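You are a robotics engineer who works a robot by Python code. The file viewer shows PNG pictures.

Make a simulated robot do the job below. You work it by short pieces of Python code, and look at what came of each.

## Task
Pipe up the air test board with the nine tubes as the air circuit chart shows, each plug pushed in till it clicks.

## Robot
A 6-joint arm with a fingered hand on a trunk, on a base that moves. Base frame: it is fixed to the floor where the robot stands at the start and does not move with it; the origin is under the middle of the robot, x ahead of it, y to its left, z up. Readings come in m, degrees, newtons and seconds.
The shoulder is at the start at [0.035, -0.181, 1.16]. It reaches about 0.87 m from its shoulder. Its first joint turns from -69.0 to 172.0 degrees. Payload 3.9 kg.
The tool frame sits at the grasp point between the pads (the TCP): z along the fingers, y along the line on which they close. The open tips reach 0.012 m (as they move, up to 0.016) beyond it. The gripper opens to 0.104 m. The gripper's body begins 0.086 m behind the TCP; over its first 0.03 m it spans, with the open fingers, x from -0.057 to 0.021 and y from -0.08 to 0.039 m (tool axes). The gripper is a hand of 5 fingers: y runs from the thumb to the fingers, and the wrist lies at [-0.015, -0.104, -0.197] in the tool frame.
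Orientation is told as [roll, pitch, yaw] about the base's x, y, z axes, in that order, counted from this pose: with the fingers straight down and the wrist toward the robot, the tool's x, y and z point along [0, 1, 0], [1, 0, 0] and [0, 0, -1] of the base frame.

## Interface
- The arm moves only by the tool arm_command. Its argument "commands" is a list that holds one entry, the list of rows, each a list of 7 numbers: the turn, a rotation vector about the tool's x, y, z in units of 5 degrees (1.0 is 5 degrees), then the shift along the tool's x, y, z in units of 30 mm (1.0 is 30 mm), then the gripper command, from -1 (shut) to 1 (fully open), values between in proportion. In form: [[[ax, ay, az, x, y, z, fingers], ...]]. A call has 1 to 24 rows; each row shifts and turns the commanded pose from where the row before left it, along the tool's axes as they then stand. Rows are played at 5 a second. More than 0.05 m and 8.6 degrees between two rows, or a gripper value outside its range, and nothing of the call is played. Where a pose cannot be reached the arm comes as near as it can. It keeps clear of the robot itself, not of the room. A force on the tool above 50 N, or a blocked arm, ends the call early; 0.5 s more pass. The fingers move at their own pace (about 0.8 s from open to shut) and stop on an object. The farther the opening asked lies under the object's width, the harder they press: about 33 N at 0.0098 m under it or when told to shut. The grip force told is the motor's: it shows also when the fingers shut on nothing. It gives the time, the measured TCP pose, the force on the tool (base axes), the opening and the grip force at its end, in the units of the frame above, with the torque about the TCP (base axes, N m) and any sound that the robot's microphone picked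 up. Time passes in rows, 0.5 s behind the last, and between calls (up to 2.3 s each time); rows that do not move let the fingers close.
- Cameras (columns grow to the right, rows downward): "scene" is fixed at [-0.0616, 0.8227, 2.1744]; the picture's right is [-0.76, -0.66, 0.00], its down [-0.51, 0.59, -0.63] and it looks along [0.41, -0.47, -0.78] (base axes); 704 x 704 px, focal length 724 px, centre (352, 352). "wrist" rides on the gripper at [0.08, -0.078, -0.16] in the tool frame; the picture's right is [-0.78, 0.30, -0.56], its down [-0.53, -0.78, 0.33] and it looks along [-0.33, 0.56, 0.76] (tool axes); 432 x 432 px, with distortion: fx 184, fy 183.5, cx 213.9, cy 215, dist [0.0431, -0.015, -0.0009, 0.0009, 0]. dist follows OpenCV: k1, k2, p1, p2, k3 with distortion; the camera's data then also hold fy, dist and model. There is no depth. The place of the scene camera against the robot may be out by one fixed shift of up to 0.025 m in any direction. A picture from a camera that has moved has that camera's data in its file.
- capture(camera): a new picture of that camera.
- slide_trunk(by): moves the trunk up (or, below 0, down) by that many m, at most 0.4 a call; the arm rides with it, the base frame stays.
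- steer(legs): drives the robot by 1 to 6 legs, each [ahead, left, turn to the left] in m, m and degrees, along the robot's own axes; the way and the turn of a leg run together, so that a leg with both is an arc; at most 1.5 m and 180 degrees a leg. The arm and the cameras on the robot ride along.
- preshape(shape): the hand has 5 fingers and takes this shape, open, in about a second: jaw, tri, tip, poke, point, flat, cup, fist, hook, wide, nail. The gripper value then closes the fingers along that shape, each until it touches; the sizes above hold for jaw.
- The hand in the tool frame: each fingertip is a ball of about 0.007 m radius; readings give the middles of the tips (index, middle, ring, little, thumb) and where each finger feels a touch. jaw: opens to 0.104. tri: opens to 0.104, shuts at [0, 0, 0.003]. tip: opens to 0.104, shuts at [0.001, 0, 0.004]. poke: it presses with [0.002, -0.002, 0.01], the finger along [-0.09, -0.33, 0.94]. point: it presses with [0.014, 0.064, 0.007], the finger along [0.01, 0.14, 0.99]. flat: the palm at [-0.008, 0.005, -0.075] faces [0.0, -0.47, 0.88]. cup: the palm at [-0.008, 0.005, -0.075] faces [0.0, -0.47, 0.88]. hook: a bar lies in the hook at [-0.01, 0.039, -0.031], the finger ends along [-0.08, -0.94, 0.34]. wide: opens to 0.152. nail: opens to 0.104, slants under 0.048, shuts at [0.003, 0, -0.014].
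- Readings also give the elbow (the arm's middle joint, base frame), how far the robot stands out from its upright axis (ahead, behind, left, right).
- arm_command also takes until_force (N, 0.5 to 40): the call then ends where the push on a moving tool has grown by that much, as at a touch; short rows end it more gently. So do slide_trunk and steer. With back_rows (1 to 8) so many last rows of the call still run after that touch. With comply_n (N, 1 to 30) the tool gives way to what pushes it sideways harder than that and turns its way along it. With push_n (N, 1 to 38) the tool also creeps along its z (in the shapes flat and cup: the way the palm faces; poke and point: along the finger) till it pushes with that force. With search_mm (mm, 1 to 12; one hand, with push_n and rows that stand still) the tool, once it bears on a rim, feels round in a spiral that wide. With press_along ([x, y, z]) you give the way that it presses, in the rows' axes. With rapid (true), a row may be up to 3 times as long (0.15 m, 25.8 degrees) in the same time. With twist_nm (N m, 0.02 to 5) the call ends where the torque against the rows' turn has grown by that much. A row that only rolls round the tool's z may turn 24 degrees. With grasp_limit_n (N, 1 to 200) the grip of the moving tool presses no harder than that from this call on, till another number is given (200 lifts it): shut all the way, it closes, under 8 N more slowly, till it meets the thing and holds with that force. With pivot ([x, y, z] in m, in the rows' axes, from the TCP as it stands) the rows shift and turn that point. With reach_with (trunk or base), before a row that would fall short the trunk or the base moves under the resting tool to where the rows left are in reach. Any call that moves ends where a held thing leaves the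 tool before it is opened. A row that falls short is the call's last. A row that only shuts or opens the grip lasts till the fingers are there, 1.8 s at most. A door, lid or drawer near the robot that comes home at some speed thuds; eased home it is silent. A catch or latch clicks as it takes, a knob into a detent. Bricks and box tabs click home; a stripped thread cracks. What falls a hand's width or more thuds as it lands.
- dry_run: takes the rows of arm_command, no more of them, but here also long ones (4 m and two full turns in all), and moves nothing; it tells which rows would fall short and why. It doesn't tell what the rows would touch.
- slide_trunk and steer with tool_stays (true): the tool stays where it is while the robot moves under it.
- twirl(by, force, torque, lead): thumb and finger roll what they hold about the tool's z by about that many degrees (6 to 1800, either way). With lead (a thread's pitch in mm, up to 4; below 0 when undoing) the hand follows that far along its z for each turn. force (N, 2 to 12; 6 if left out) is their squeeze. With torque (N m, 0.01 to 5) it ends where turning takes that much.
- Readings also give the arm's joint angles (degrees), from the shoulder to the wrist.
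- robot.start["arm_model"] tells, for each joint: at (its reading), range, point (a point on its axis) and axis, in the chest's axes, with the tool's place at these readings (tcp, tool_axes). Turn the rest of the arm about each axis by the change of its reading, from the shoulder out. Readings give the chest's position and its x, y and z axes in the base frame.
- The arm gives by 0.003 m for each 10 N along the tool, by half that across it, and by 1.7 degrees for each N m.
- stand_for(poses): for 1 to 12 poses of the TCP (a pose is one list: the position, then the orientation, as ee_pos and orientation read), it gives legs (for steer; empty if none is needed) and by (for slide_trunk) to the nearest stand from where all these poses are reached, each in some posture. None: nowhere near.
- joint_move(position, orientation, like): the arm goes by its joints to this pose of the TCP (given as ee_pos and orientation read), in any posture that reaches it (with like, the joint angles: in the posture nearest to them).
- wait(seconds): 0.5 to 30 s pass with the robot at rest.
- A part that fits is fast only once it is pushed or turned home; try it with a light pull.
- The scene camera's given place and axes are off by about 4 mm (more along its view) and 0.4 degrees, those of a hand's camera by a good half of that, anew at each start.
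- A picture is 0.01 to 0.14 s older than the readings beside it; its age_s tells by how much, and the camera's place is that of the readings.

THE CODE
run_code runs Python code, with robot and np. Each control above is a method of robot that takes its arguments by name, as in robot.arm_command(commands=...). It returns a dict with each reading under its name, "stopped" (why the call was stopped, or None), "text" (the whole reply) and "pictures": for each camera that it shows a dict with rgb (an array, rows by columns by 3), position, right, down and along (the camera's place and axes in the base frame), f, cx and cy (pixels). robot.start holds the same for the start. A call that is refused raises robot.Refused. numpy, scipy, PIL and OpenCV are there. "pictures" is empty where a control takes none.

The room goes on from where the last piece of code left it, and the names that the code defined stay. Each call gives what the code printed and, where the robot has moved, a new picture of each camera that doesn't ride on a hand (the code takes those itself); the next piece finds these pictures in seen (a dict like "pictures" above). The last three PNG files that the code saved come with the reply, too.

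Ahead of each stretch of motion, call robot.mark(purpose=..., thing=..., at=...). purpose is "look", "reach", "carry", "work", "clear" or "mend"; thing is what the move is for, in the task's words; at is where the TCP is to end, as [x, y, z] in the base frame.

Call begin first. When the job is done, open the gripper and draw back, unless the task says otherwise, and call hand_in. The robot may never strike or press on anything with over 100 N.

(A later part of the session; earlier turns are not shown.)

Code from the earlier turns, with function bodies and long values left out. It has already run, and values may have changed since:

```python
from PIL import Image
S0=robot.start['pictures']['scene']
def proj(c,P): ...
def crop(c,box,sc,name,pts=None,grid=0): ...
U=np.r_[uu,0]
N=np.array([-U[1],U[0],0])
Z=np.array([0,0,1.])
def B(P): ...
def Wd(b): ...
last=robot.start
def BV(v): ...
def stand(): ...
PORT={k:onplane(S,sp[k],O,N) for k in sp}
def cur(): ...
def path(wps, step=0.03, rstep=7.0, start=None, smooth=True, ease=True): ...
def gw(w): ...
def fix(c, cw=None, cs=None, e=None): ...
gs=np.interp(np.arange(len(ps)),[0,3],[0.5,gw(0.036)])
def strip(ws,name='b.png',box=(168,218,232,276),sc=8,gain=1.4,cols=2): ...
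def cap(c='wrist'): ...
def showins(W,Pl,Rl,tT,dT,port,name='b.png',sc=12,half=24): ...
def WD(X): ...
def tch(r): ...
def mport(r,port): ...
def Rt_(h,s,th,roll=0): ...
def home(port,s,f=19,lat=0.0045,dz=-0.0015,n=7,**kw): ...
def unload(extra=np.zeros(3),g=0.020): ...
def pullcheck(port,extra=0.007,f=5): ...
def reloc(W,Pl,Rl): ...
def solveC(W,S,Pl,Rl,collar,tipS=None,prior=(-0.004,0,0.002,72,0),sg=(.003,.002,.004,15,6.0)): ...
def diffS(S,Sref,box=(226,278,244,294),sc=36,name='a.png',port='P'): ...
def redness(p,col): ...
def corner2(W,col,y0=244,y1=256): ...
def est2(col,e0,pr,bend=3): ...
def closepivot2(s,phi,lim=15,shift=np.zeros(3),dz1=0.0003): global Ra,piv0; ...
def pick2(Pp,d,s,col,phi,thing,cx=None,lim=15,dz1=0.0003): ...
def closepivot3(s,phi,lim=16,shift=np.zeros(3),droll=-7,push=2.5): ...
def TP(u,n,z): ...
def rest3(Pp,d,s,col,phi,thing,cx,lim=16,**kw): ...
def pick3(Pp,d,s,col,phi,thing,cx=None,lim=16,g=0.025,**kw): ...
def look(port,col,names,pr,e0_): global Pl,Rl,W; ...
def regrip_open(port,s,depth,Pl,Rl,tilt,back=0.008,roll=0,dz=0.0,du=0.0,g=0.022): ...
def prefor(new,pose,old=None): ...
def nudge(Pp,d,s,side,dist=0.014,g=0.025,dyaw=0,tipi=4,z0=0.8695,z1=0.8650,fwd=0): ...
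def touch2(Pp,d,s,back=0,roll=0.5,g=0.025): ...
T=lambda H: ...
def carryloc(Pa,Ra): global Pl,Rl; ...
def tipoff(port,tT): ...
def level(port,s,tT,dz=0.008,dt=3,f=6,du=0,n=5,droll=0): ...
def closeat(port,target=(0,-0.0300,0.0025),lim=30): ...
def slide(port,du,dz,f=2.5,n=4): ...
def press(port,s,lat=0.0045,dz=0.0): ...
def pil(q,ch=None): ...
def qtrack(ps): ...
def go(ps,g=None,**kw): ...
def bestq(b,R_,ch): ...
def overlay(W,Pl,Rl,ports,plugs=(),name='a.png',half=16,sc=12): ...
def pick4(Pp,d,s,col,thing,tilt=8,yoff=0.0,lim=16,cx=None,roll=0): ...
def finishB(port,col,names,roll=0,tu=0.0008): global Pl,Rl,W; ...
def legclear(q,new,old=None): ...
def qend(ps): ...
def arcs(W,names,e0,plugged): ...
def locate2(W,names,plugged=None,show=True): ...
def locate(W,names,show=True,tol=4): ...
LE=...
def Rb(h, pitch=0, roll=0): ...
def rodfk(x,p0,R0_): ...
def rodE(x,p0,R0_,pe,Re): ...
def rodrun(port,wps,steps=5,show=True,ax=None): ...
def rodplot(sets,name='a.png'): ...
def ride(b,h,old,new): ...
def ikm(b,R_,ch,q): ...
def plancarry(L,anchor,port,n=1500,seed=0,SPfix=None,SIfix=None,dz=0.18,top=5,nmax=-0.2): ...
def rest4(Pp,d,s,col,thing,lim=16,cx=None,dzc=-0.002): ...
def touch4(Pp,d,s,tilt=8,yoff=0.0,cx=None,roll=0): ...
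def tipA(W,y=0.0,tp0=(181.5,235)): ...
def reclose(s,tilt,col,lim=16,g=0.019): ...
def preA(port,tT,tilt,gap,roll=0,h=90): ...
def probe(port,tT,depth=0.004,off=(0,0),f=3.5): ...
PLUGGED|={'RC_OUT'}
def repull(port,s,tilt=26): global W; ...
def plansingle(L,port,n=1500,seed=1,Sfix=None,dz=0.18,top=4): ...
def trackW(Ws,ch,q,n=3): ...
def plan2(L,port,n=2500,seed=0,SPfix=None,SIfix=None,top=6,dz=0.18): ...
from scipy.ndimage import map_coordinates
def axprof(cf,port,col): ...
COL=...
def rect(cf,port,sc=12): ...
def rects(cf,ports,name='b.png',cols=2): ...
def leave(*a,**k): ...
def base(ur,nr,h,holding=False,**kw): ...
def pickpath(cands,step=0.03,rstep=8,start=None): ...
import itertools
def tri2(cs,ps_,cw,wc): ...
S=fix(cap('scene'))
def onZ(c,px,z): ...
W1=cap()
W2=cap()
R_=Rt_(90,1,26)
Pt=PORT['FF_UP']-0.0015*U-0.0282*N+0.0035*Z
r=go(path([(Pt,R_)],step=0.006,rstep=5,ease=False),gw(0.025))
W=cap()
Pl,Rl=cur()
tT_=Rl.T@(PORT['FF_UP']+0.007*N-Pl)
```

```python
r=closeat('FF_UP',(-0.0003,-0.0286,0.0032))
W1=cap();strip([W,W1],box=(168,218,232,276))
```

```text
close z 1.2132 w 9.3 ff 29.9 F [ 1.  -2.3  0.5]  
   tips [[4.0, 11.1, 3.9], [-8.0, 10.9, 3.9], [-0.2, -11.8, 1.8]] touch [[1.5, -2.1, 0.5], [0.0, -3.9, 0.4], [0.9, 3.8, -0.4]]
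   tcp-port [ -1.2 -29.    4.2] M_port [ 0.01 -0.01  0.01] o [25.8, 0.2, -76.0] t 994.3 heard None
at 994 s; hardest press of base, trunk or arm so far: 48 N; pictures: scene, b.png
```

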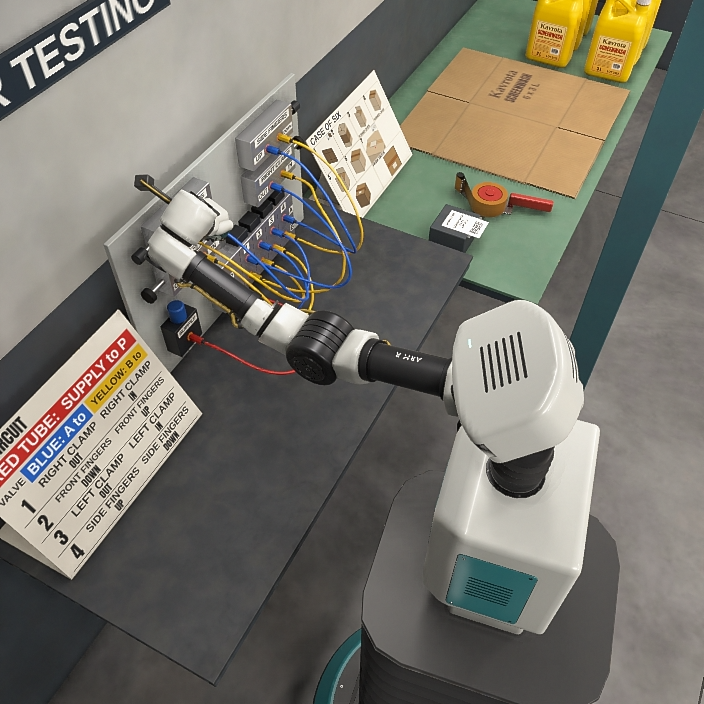

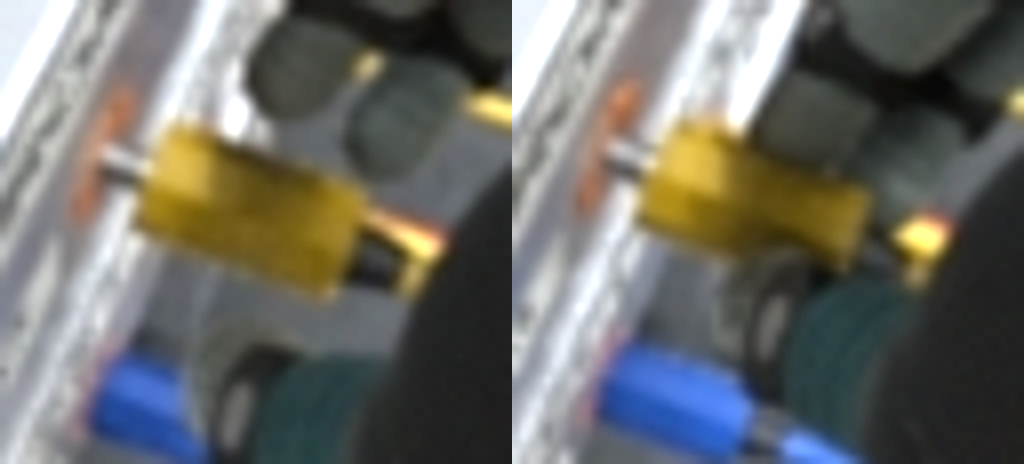

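```python
r=home('FF_UP',1,f=25,lat=0.0045,dz=-0.0005,n=8)
W2=cap();strip([W1,W2],box=(168,218,232,276))
```

```text
home z 1.2163 w 7.5 ff 30.2 F [  4.9 -12.3   3. ]  snap
   tips [[7.5, 10.8, 3.9], [-8.5, 12.0, 5.4], [-2.1, -10.8, 0.7]] touch [[-0.4, -3.9, 1.8], [0.1, -4.2, -1.6], [-1.5, 4.9, 1.7]]
   tcp-port [ -2.4 -18.8   7.3] M_port [ 0.07 -0.01 -0.03] o [25.8, -0.1, -76.8] t 996.4 heard snap
at 996 s; hardest press of base, trunk or arm so far: 48 N; pictures: scene, b.png
```

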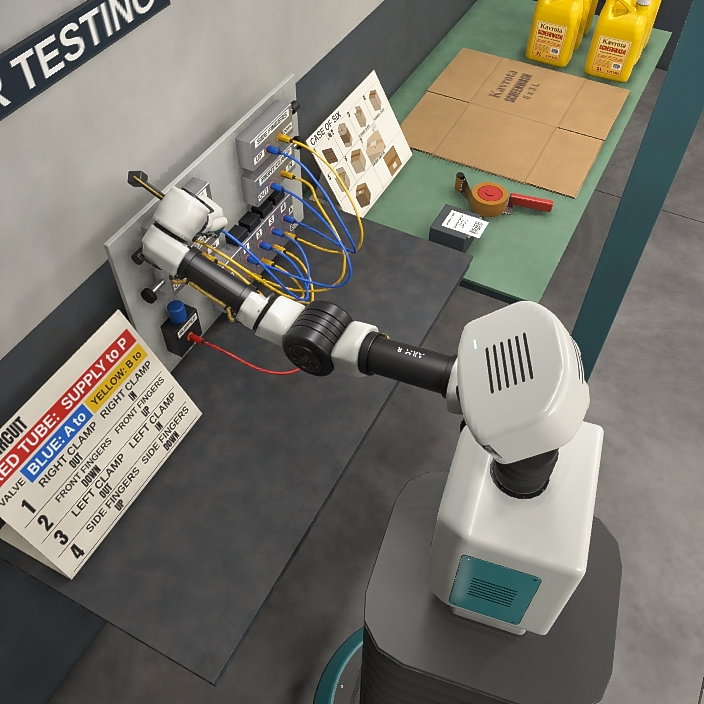

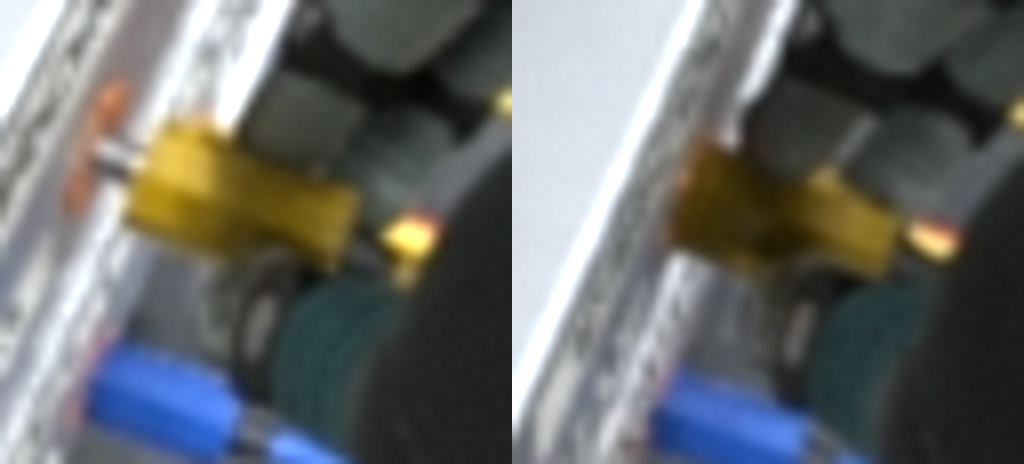

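```python
robot.mark(purpose='work',thing='yellow tube plug at FRONT FINGERS UP: light pull',at=(PORT['FF_UP']-0.022*N).tolist())
r=pullcheck('FF_UP',extra=0.006)
W3=cap();strip([W2,W3],box=(168,218,232,276))
PLUGGED.add('FF_UP');LE.pop('y2',None)
```

```text
pull z 1.2171 w 6.9 ff 30.1 F [2.2 3.6 2.7]  
   tips [[12.4, 8.2, 3.3], [-8.5, 11.7, 5.7], [-0.4, -11.8, 2.5]] touch [[-2.1, -2.0, 2.0], [0.8, -4.0, -1.5], [-0.5, 4.5, -0.3]]
   tcp-port [ -0.8 -22.8   8.1] M_port [0.02 0.01 0.01] o [26.2, 0.0, -76.4] t 997.5 heard None
at 998 s; hardest press of base, trunk or arm so far: 48 N; pictures: scene, b.png
```

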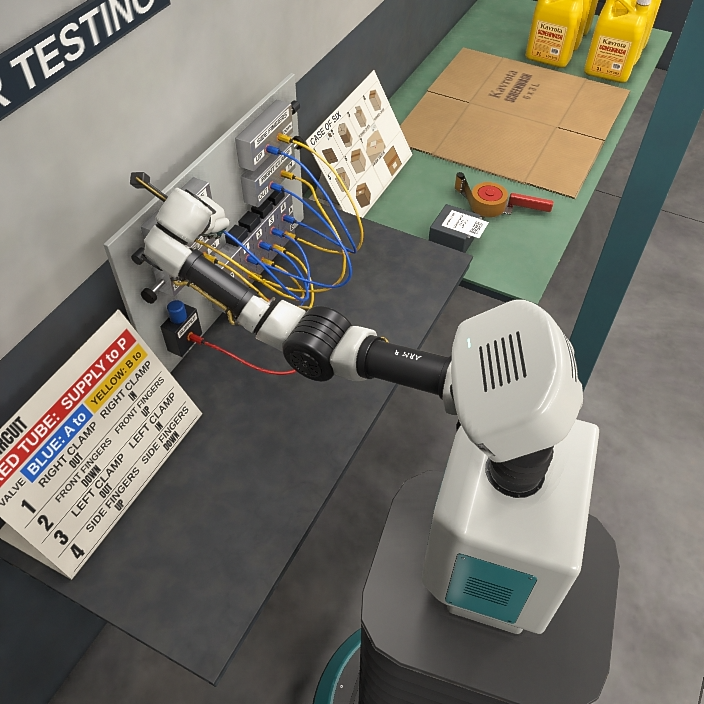

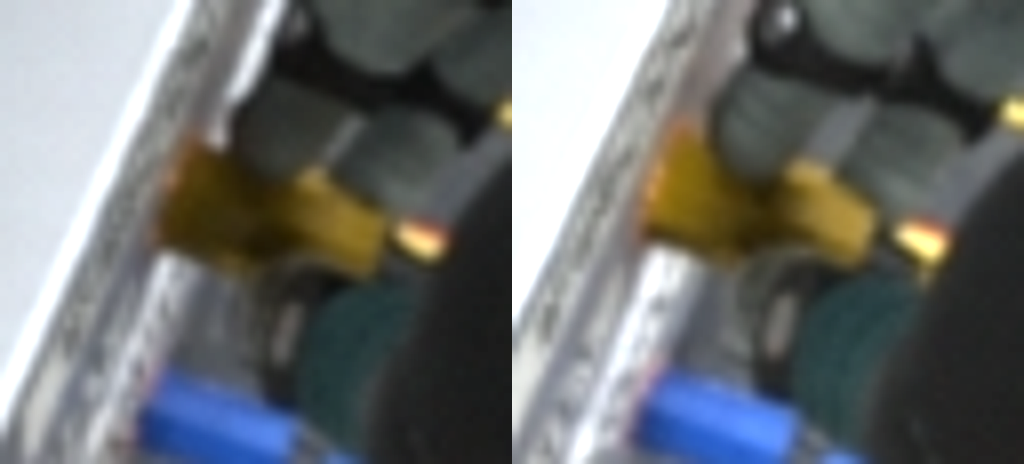

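```python
r=last;P,R=cur();F=BV(np.array(r['wrist_force']));v=(U*F[0]*0.0008+N*F[1]*0.00052+Z*F[2]*0.0005)
robot.mark(purpose='clear',thing='yellow tube plug at FRONT FINGERS UP',at=Wd([-.26,-.24,1.24]).tolist())
ps=[(P+v,R),(P+v+0.002*Z,R),(P+v+0.014*Z-0.004*N,R),(P+v+0.032*Z-0.018*N,R)]
r=go(ps,gw(0.026));tch(r)
W=cap();Pl,Rl=cur();cf=fix(W);COL.update({'P':'r','SUP':'r'})
rects(cf,['FF_UP','FF_DOWN','LC_OUT','LC_IN','SUP','P','1A','1B'])
Image.fromarray(W['rgb']).resize((1080,1080),Image.BICUBIC).save('a.png');Wend=W
```

```text
t 998.9 B [-0.1949 -0.0381  1.2472] o [25.8, 0.0, -76.3] F(u,n,z) [-0.5  0.4 -0.8] w 0.0257 ff 0.1 q [ 70  11  50 -34 -94  88] | stop: None {"joints allow a turn about the tool's z of": [20.0, -160.0], 'hardest press of base, trunk or arm so far': '48 N', 'stops so far': 2}
   tips [[9.4, 20.8, 3.6], [-8.2, 20.8, 4.0], [-0.4, -20.6, 3.2]] touch [None, None, None]
at 999 s; hardest press of base, trunk or arm so far: 48 N; pictures: scene, b.png, a.png
```

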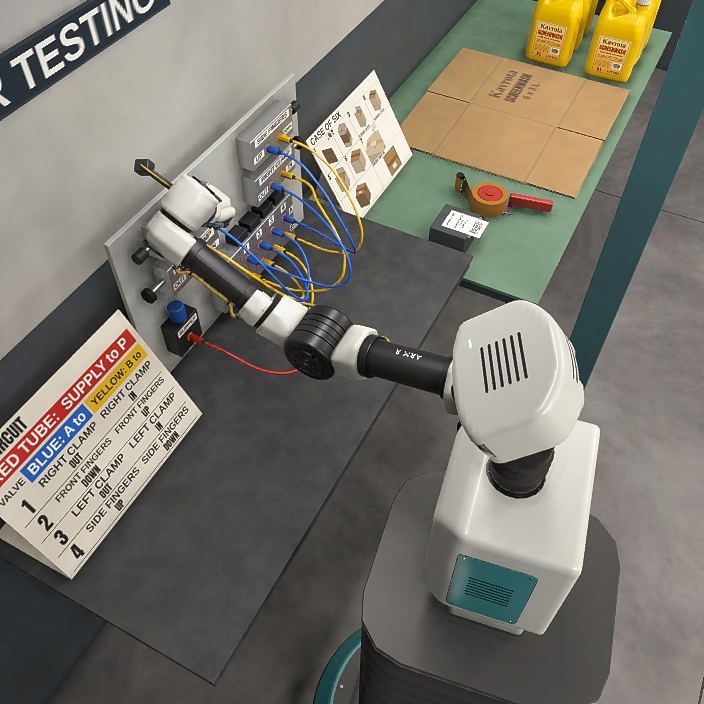

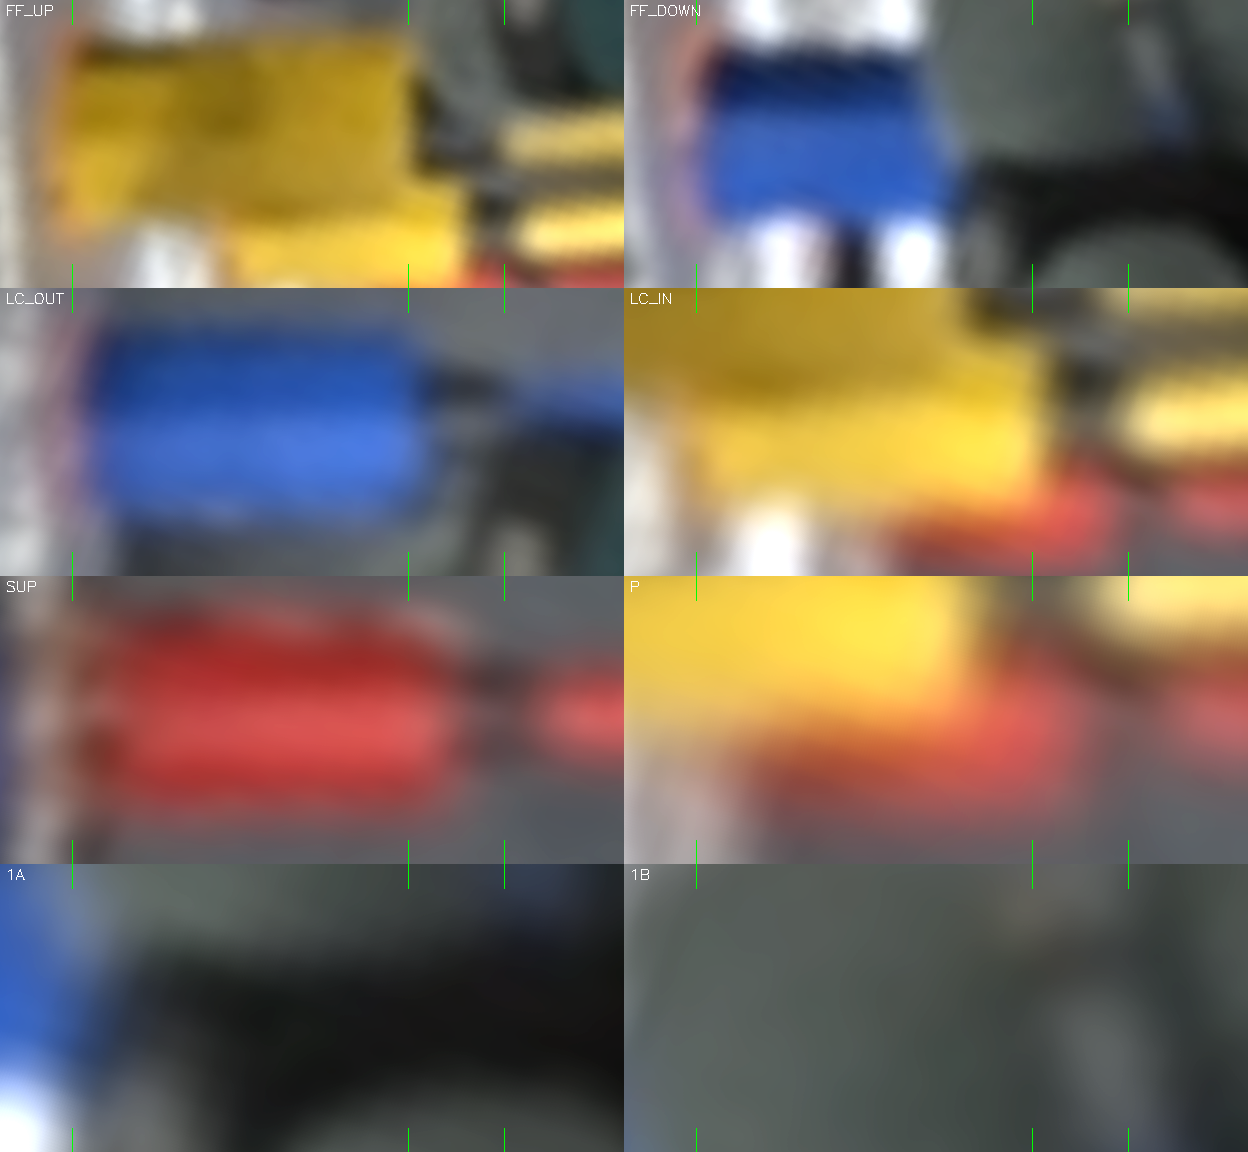

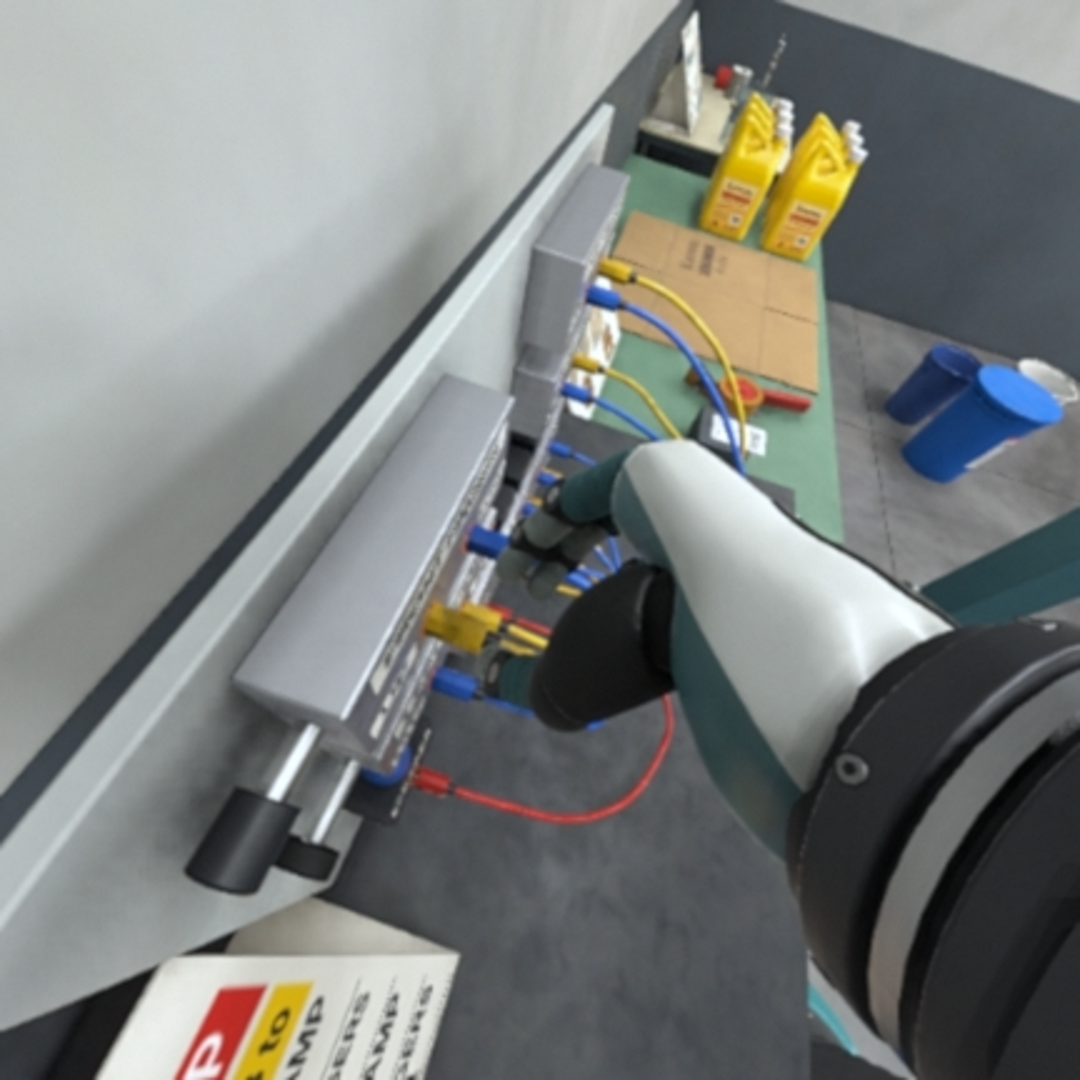

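```python
o=pickpath([[(-.215,-.11,1.255,h1,t1),(u2,n2,z2,h2,t2)] for h1,t1,u2,n2,z2,h2,t2 in itertools.product((112,),(34,),(-.27,),(-.25,),(1.20,1.23),(130,140),(36,44))])
assert o[0]>=8
ps=o[4];gs=[gw(w) for w in np.interp(np.arange(len(ps)),[0,2,len(ps)-1],[0.026,0.03,0.104])]
robot.mark(purpose='clear',thing='air test board',at=ps[-1][0].tolist())
r=go(ps,gs);print(r['grip_width'])
W=cap();S=cap('scene')
Image.fromarray(W['rgb']).resize((1080,1080),Image.BICUBIC).save('a.png')
crop(S,(150,115,380,390),4.5,'b.png')
```

```text
(6, 0.485, 15) [(-0.215, -0.11, 1.255, 112, 34), (-0.27, -0.25, 1.2, 130, 36)] 10
(2, 0.499, 14) [(-0.215, -0.11, 1.255, 112, 34), (-0.27, -0.25, 1.23, 130, 36)] 10
(-99, 0.377, 15) [(-0.215, -0.11, 1.255, 112, 34), (-0.27, -0.25, 1.2, 130, 44)] 10
Traceback (most recent call last):
  File "code485", line 2, in <module>
    assert o[0]>=8
           ^^^^^^^
AssertionError
at 999 s; hardest press of base, trunk or arm so far: 48 N; pictures: none, as the robot has not moved
```

```python
o=pickpath([[(-.22,-.11,1.25,h1,t1),(u2,n2,z2,h2,t2)] for h1,t1,u2,n2,z2,h2,t2 in itertools.product((118,),(34,),(-.28,-.31),(-.23,),(1.15,1.18),(140,150),(28,34))])
assert o[0]>=8
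ps=o[4];gs=[gw(w) for w in np.interp(np.arange(len(ps)),[0,2,len(ps)-1],[0.026,0.03,0.104])]
robot.mark(purpose='clear',thing='air test board',at=ps[-1][0].tolist())
r=go(ps,gs);print(r['grip_width'],[np.round(B(cur()[0]+cur()[1]@np.array(t)),3).tolist() for t in r['fingertips']])
W=cap();S=cap('scene')
Image.fromarray(W['rgb']).resize((1080,1080),Image.BICUBIC).save('a.png')
crop(S,(150,115,380,390),4.5,'b.png')
```

```text
(13, 0.407, 13) [(-0.22, -0.11, 1.25, 118, 34), (-0.28, -0.23, 1.15, 150, 34)] 11
(12, 0.474, 13) [(-0.22, -0.11, 1.25, 118, 34), (-0.28, -0.23, 1.15, 140, 34)] 11
(12, 0.465, 13) [(-0.22, -0.11, 1.25, 118, 34), (-0.28, -0.23, 1.15, 150, 28)] 11
t 1001.6 B [-0.2772 -0.234   1.1537] o [33.9, -0.1, -16.3] F(u,n,z) [-1.2 -0.2  0.4] w 0.1001 ff 0.0 q [  5  57 130  37 -76  85] | stop: None {"joints allow a turn about the tool's z of": [30.0, 0.0], 'hardest press of base, trunk or arm so far': '48 N', 'stops so far': 2}
0.1001 [[-0.255, -0.178, 1.157], [-0.243, -0.185, 1.146], [-0.236, -0.267, 1.185], [-0.224, -0.274, 1.184], [-0.307, -0.285, 1.152]]
at 1002 s; hardest press of base, trunk or arm so far: 48 N; pictures: scene, a.png, b.png
```

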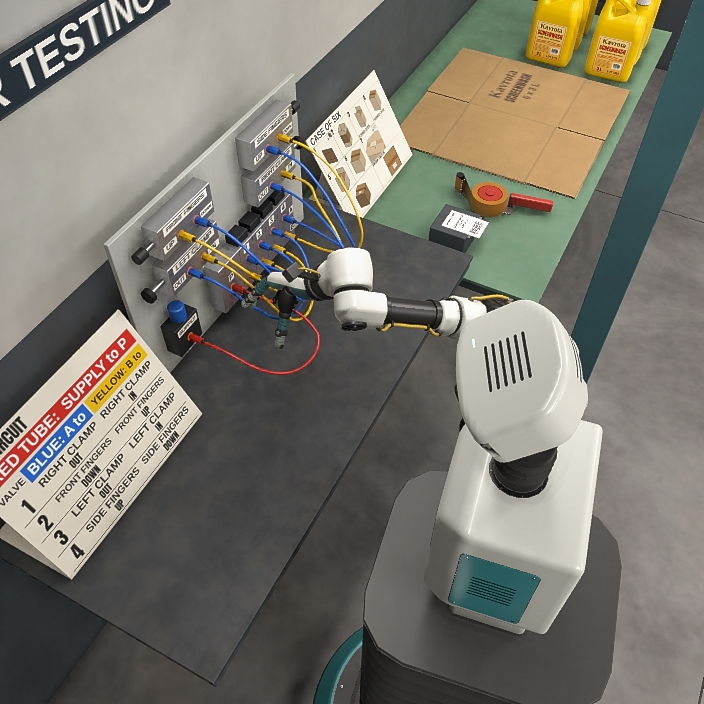

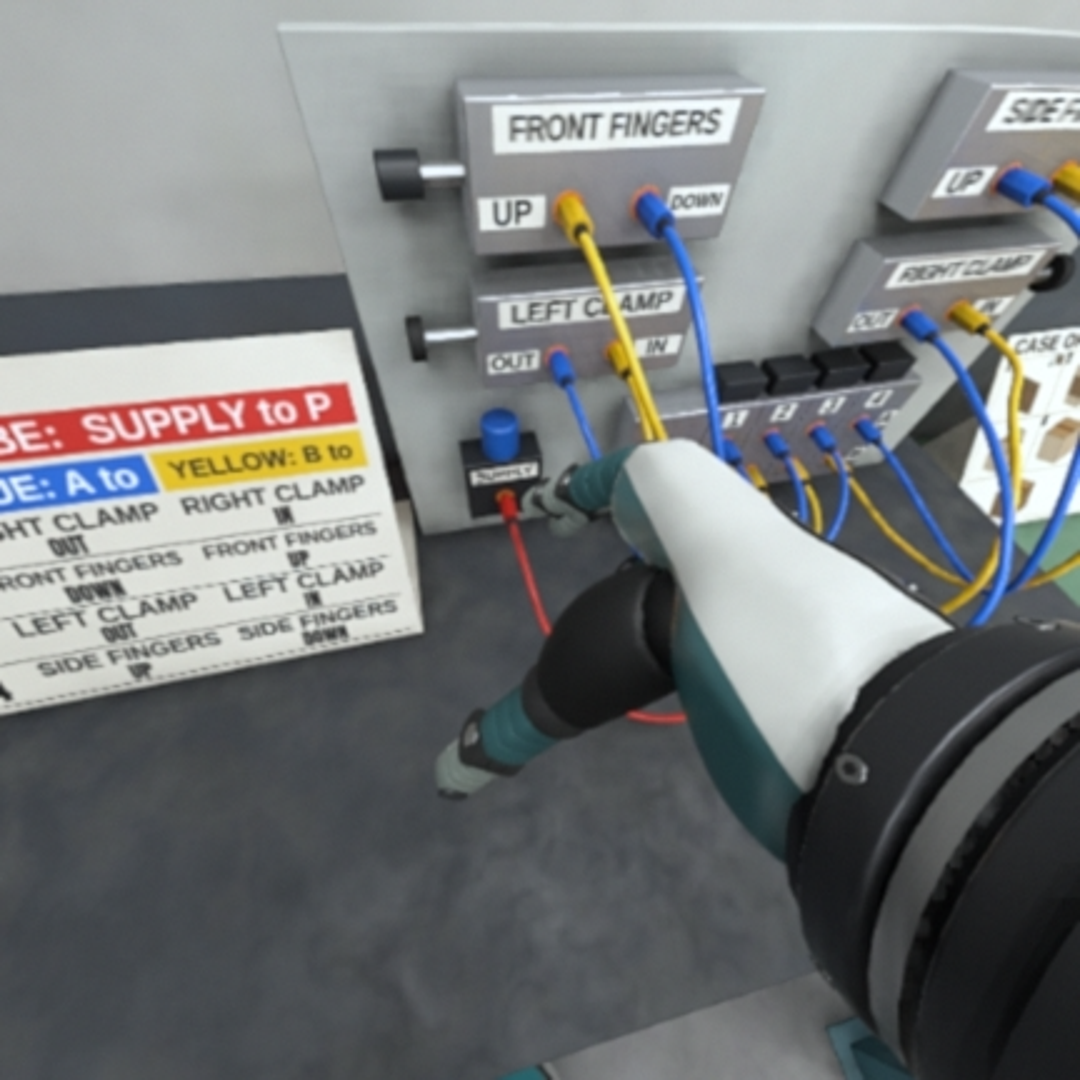

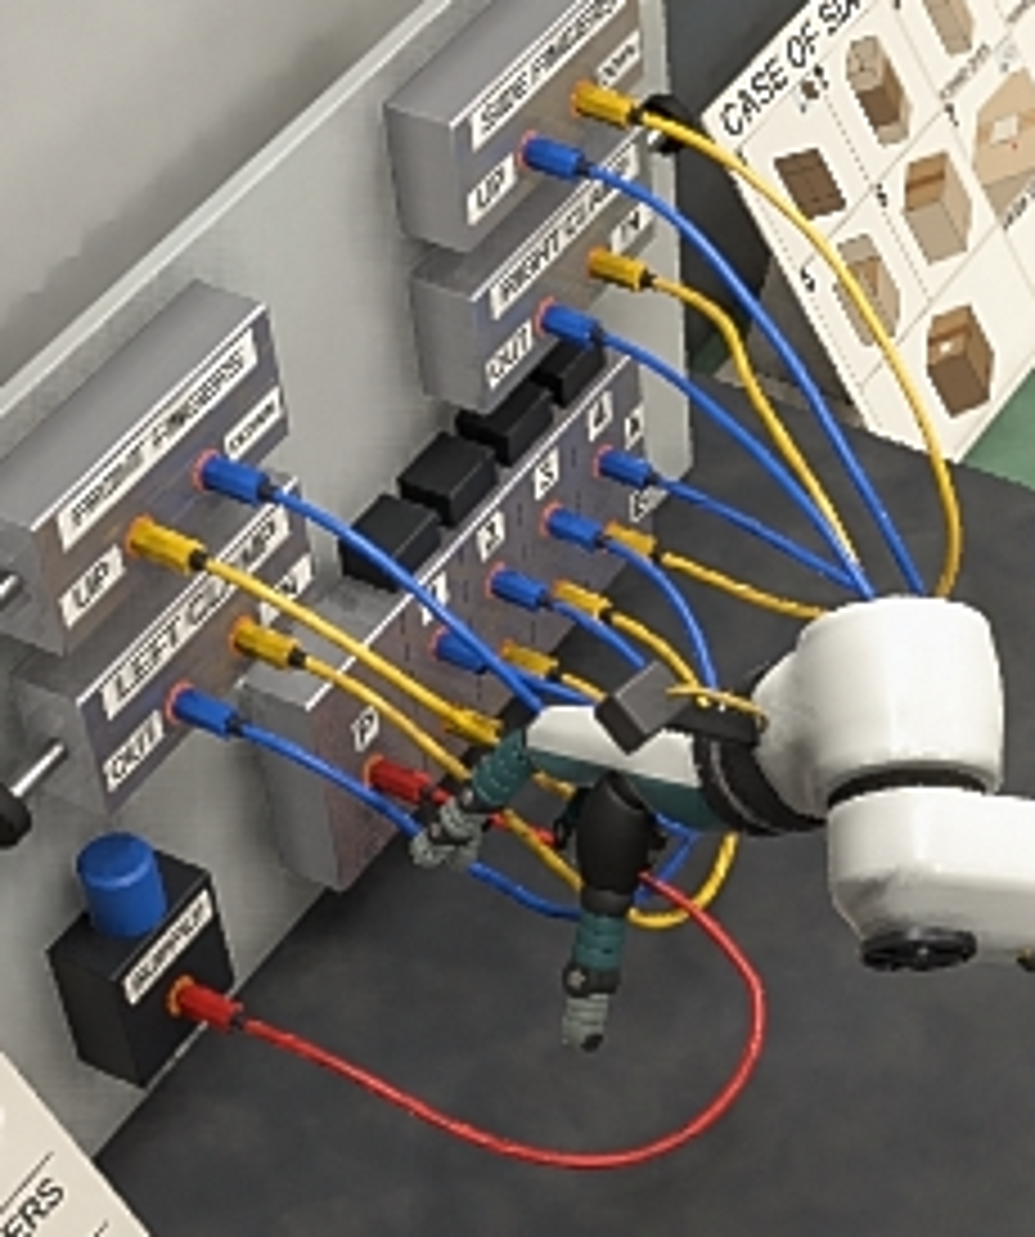

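```python
s0=stand();NEW=(s0[0]-0.01,s0[1]-0.125,s0[2])
robot.mark(purpose='clear',thing='air test board',at=(cur()[0]-0.125*N-0.01*U).tolist())
r=base(*NEW);print(r.get('heard'))
Ss=[cap('scene') for i in range(4)];S=fix(Ss[0]);S['rgb']=np.mean([s['rgb'] for s in Ss],0).astype(np.uint8)
crop(S,(150,115,380,390),4.5,'a.png')
ims=[rect(S,k,sc=8) for k in ['SUP','P','1A','1B','2A','2B','3A','3B','4A','4B','LC_OUT','LC_IN','FF_DOWN','FF_UP','RC_OUT','RC_IN','SF_UP','SF_DOWN']]
Image.fromarray(np.vstack([np.hstack(ims[i:i+3]) for i in range(0,18,3)])).save('b.png')
W=cap();Image.fromarray(W['rgb']).resize((1080,1080),Image.BICUBIC).save('c.png')
```

```text
t 1004.8 B [-0.2776 -0.2523  1.1544] o [33.9, -0.1, -16.3] F(u,n,z) [-0.6  0.7  0.6] w 0.1007 ff 0.0 q [  5  57 130  37 -76  84] | stop: stopped in leg 1: the robot was blocked (the scanner: something stands in the base's way); the commanded pose is now the measured one {'hardest press of base, trunk or arm so far': '48 N', 'stops so far': 3, 'stopped in leg 1': "the robot was blocked (the scanner: something stands in the base's way); the commanded pose is now the measured one"}
stand [-0.5339 -0.7788  9.2323]
None
at 1005 s; hardest press of base, trunk or arm so far: 48 N; pictures: scene, a.png, b.png, c.png
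```

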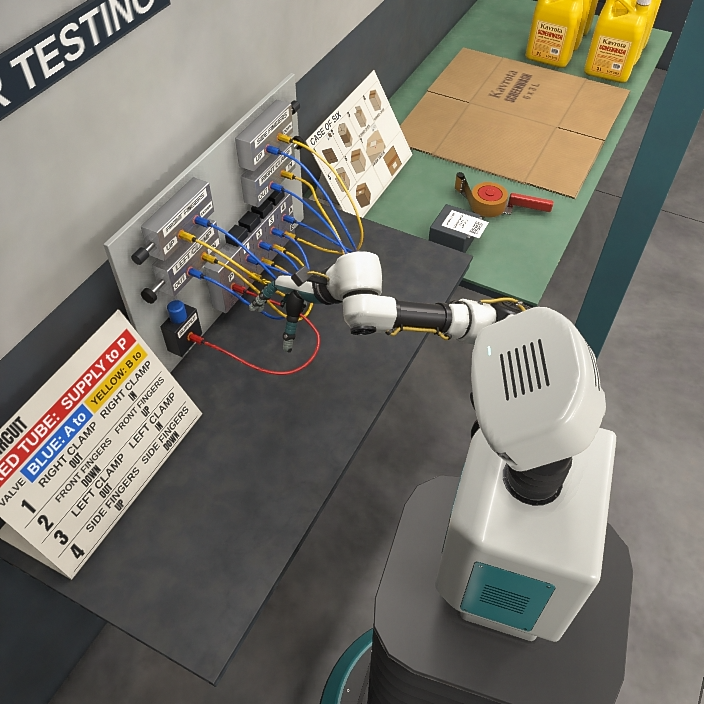

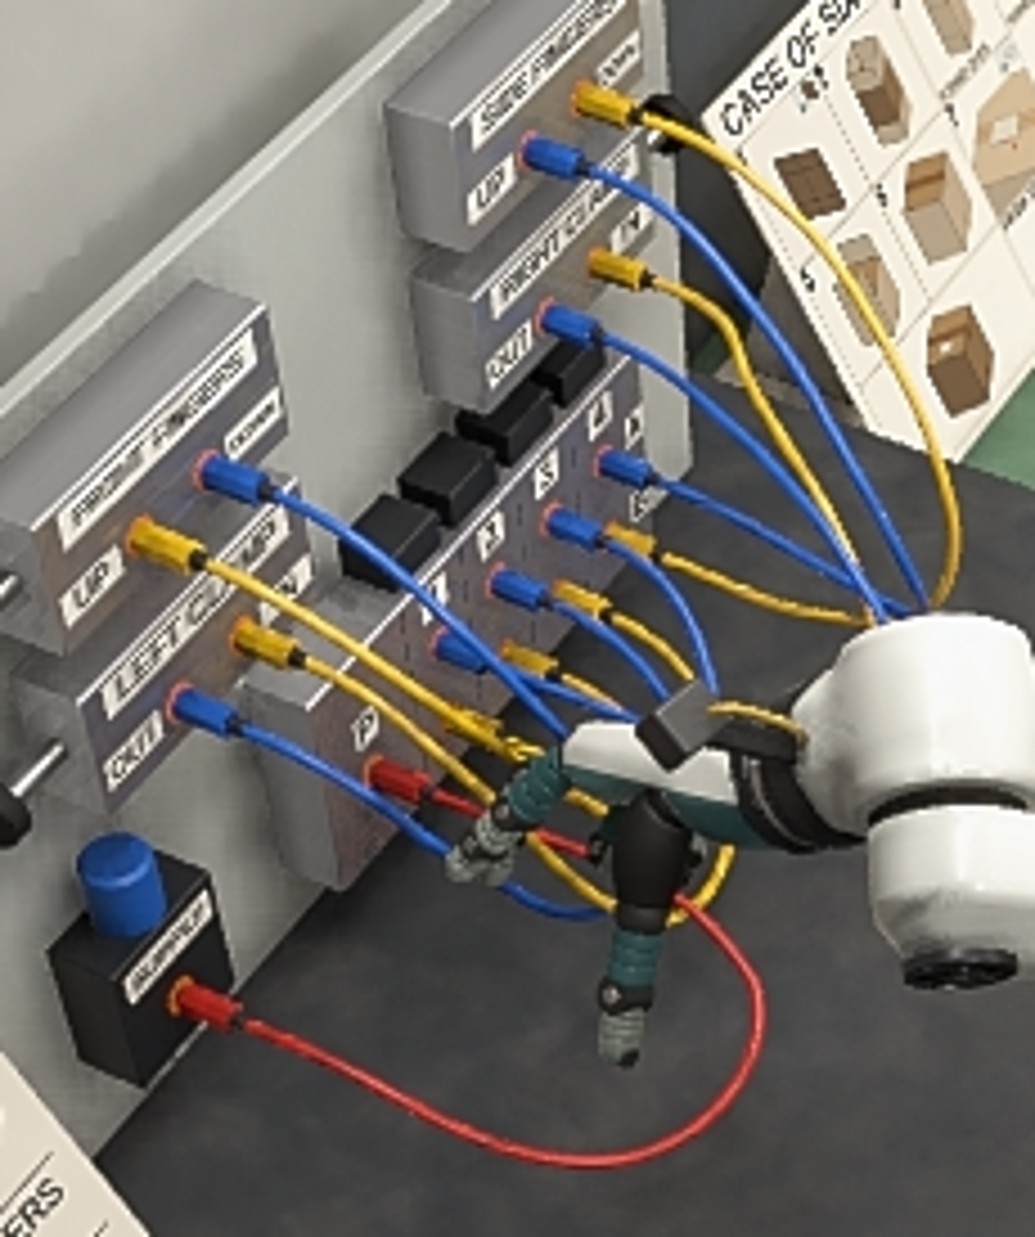

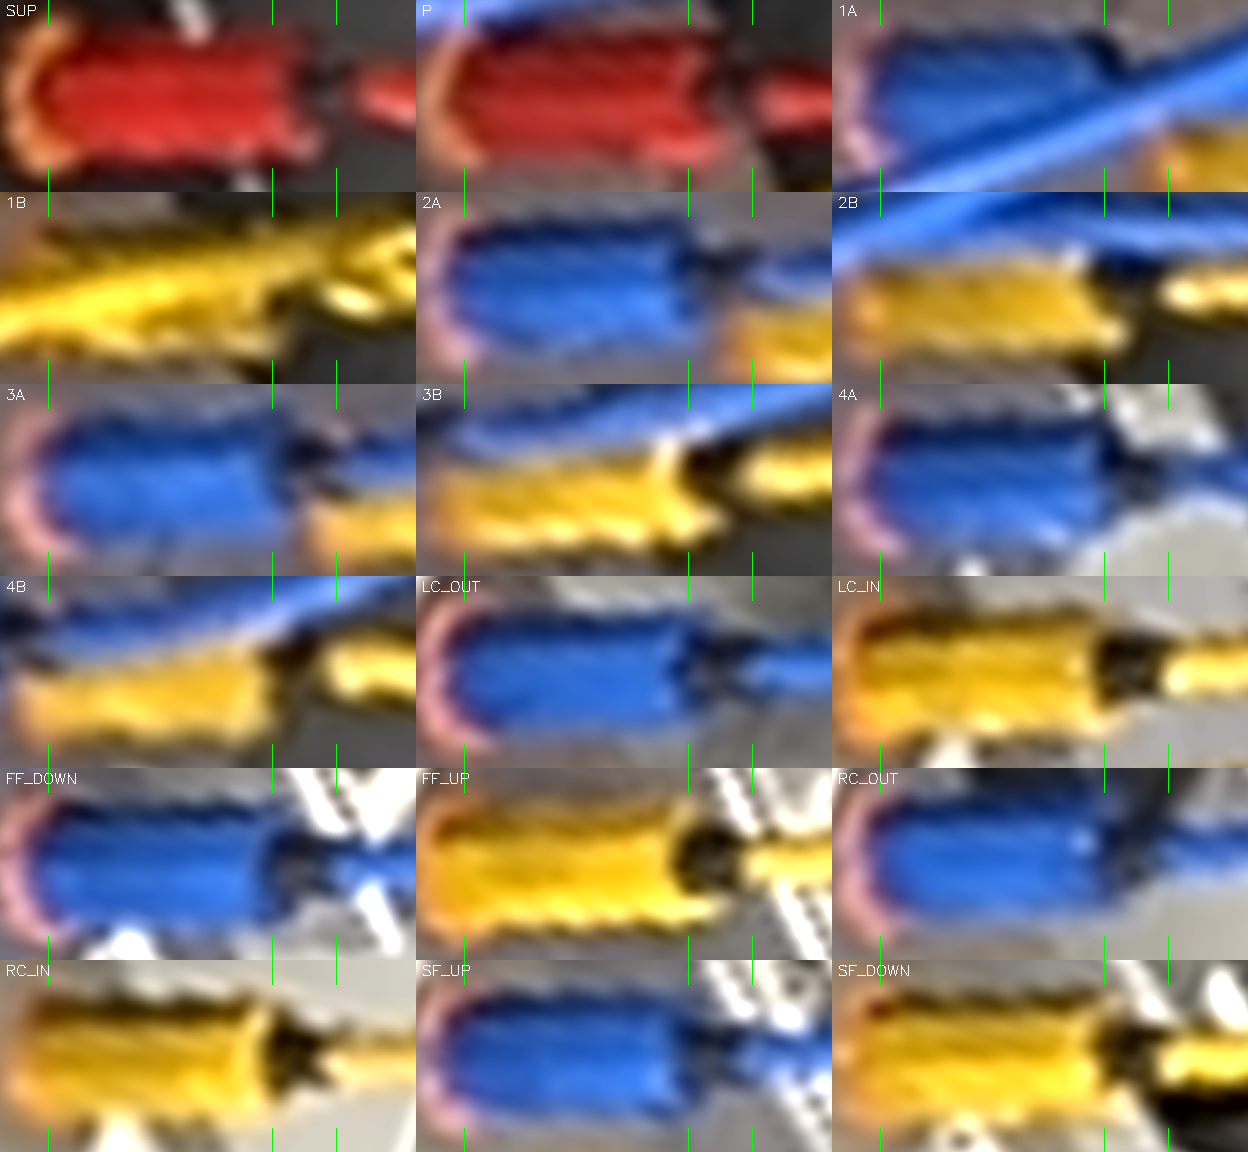

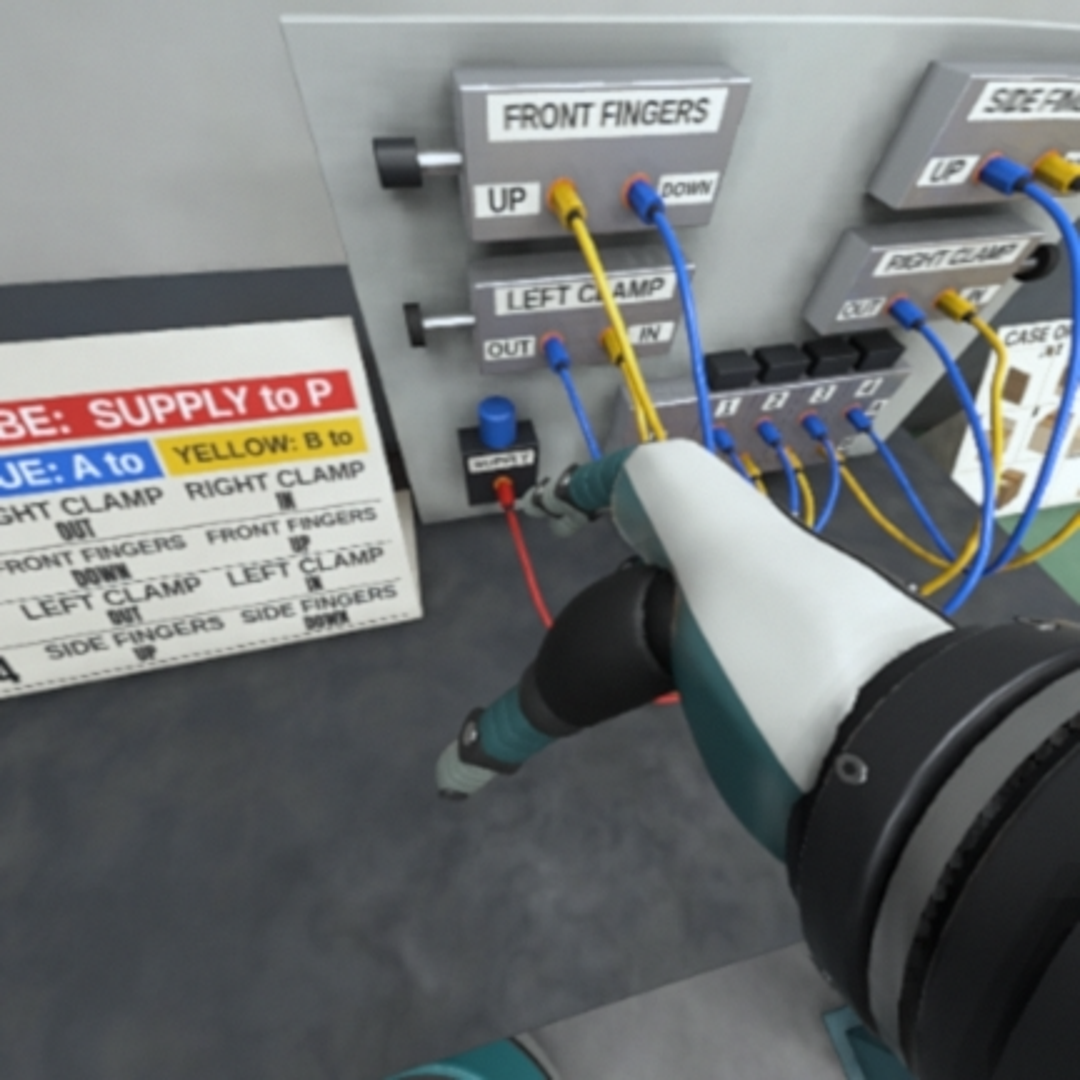

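```python
St=fix(S0);im0=S0['rgb'].astype(float);out={}
Ss=[cap('scene') for i in range(10)];S=fix(Ss[0]);imf=np.mean([s['rgb'] for s in Ss],0)
for k in ['SUP','P','LC_OUT','LC_IN','FF_UP','FF_DOWN','2A','3A','4A','RC_OUT','RC_IN','SF_UP','SF_DOWN','4B','3B','2B']:
    uv=proj(St,PORT[k])[0];x0,y0=int(round(uv[0])),int(round(uv[1]));pt=im0[y0-7:y0+8,x0-7:x0+8]
    w=np.clip(pt[...,0]-pt[...,2]-25,0,None);yy,xx=np.mgrid[y0-7:y0+8,x0-7:x0+8]
    if w.sum()<50: print(k,'no ring');continue
    c=np.array([(w*xx).sum(),(w*yy).sum()])/w.sum();dl=c-uv
    ns=np.arange(-0.020,-0.046,-0.00025);p=proj(St,PORT[k]+ns[:,None]*N)+dl
    col=np.array([map_coordinates(imf[...,j],[p[:,1],p[:,0]],order=3) for j in range(3)]).T
    v=col.max(1);i=np.argmin(v);th=v[i]+0.5*(min(v[:12].mean(),v[-12:].mean())-v[i]);ww=np.clip(th-v,0,None)
    print(k,'ring-model px',np.round(dl,2),'collar centre mm %.1f'%(-(ww*ns).sum()/ww.sum()*1000))
a=crop(S0,(180,325,210,350),20,None);S['rgb']=imf.astype(np.uint8);b=crop(S,(180,325,210,350),20,None);Image.fromarray(np.hstack([a,b])).save('a.png')
crop(Wend,(150,295,195,325),24,'b.png')
```

```text
SUP ring-model px [0.14 0.03] collar centre mm 33.6
P ring-model px [-0.1   0.09] collar centre mm 33.0
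LC_OUT ring-model px [ 0.02 -0.09] collar centre mm 30.7
LC_IN ring-model px [0.02 0.02] collar centre mm 30.8
FF_UP ring-model px [-0.08 -0.02] collar centre mm 30.1
FF_DOWN ring-model px [-0.06 -0.03] collar centre mm 30.9
2A ring-model px [-0.05  0.06] collar centre mm 32.2
3A ring-model px [ 0.05 -0.1 ] collar centre mm 33.7
4A ring-model px [0.03 0.04] collar centre mm 32.0
RC_OUT ring-model px [-0.09  0.19] collar centre mm 30.7
RC_IN ring-model px [ 0.13 -0.09] collar centre mm 30.2
SF_UP ring-model px [-0.07  0.13] collar centre mm 30.6
SF_DOWN ring-model px [ 0.13 -0.01] collar centre mm 30.5
4B ring-model px [-0.03 -0.02] collar centre mm 30.9
3B ring-model px [ 0.   -0.01] collar centre mm 30.7
2B ring-model px [-0.04  0.01] collar centre mm 31.0
at 1005 s; hardest press of base, trunk or arm so far: 48 N; pictures: a.png, b.png
```

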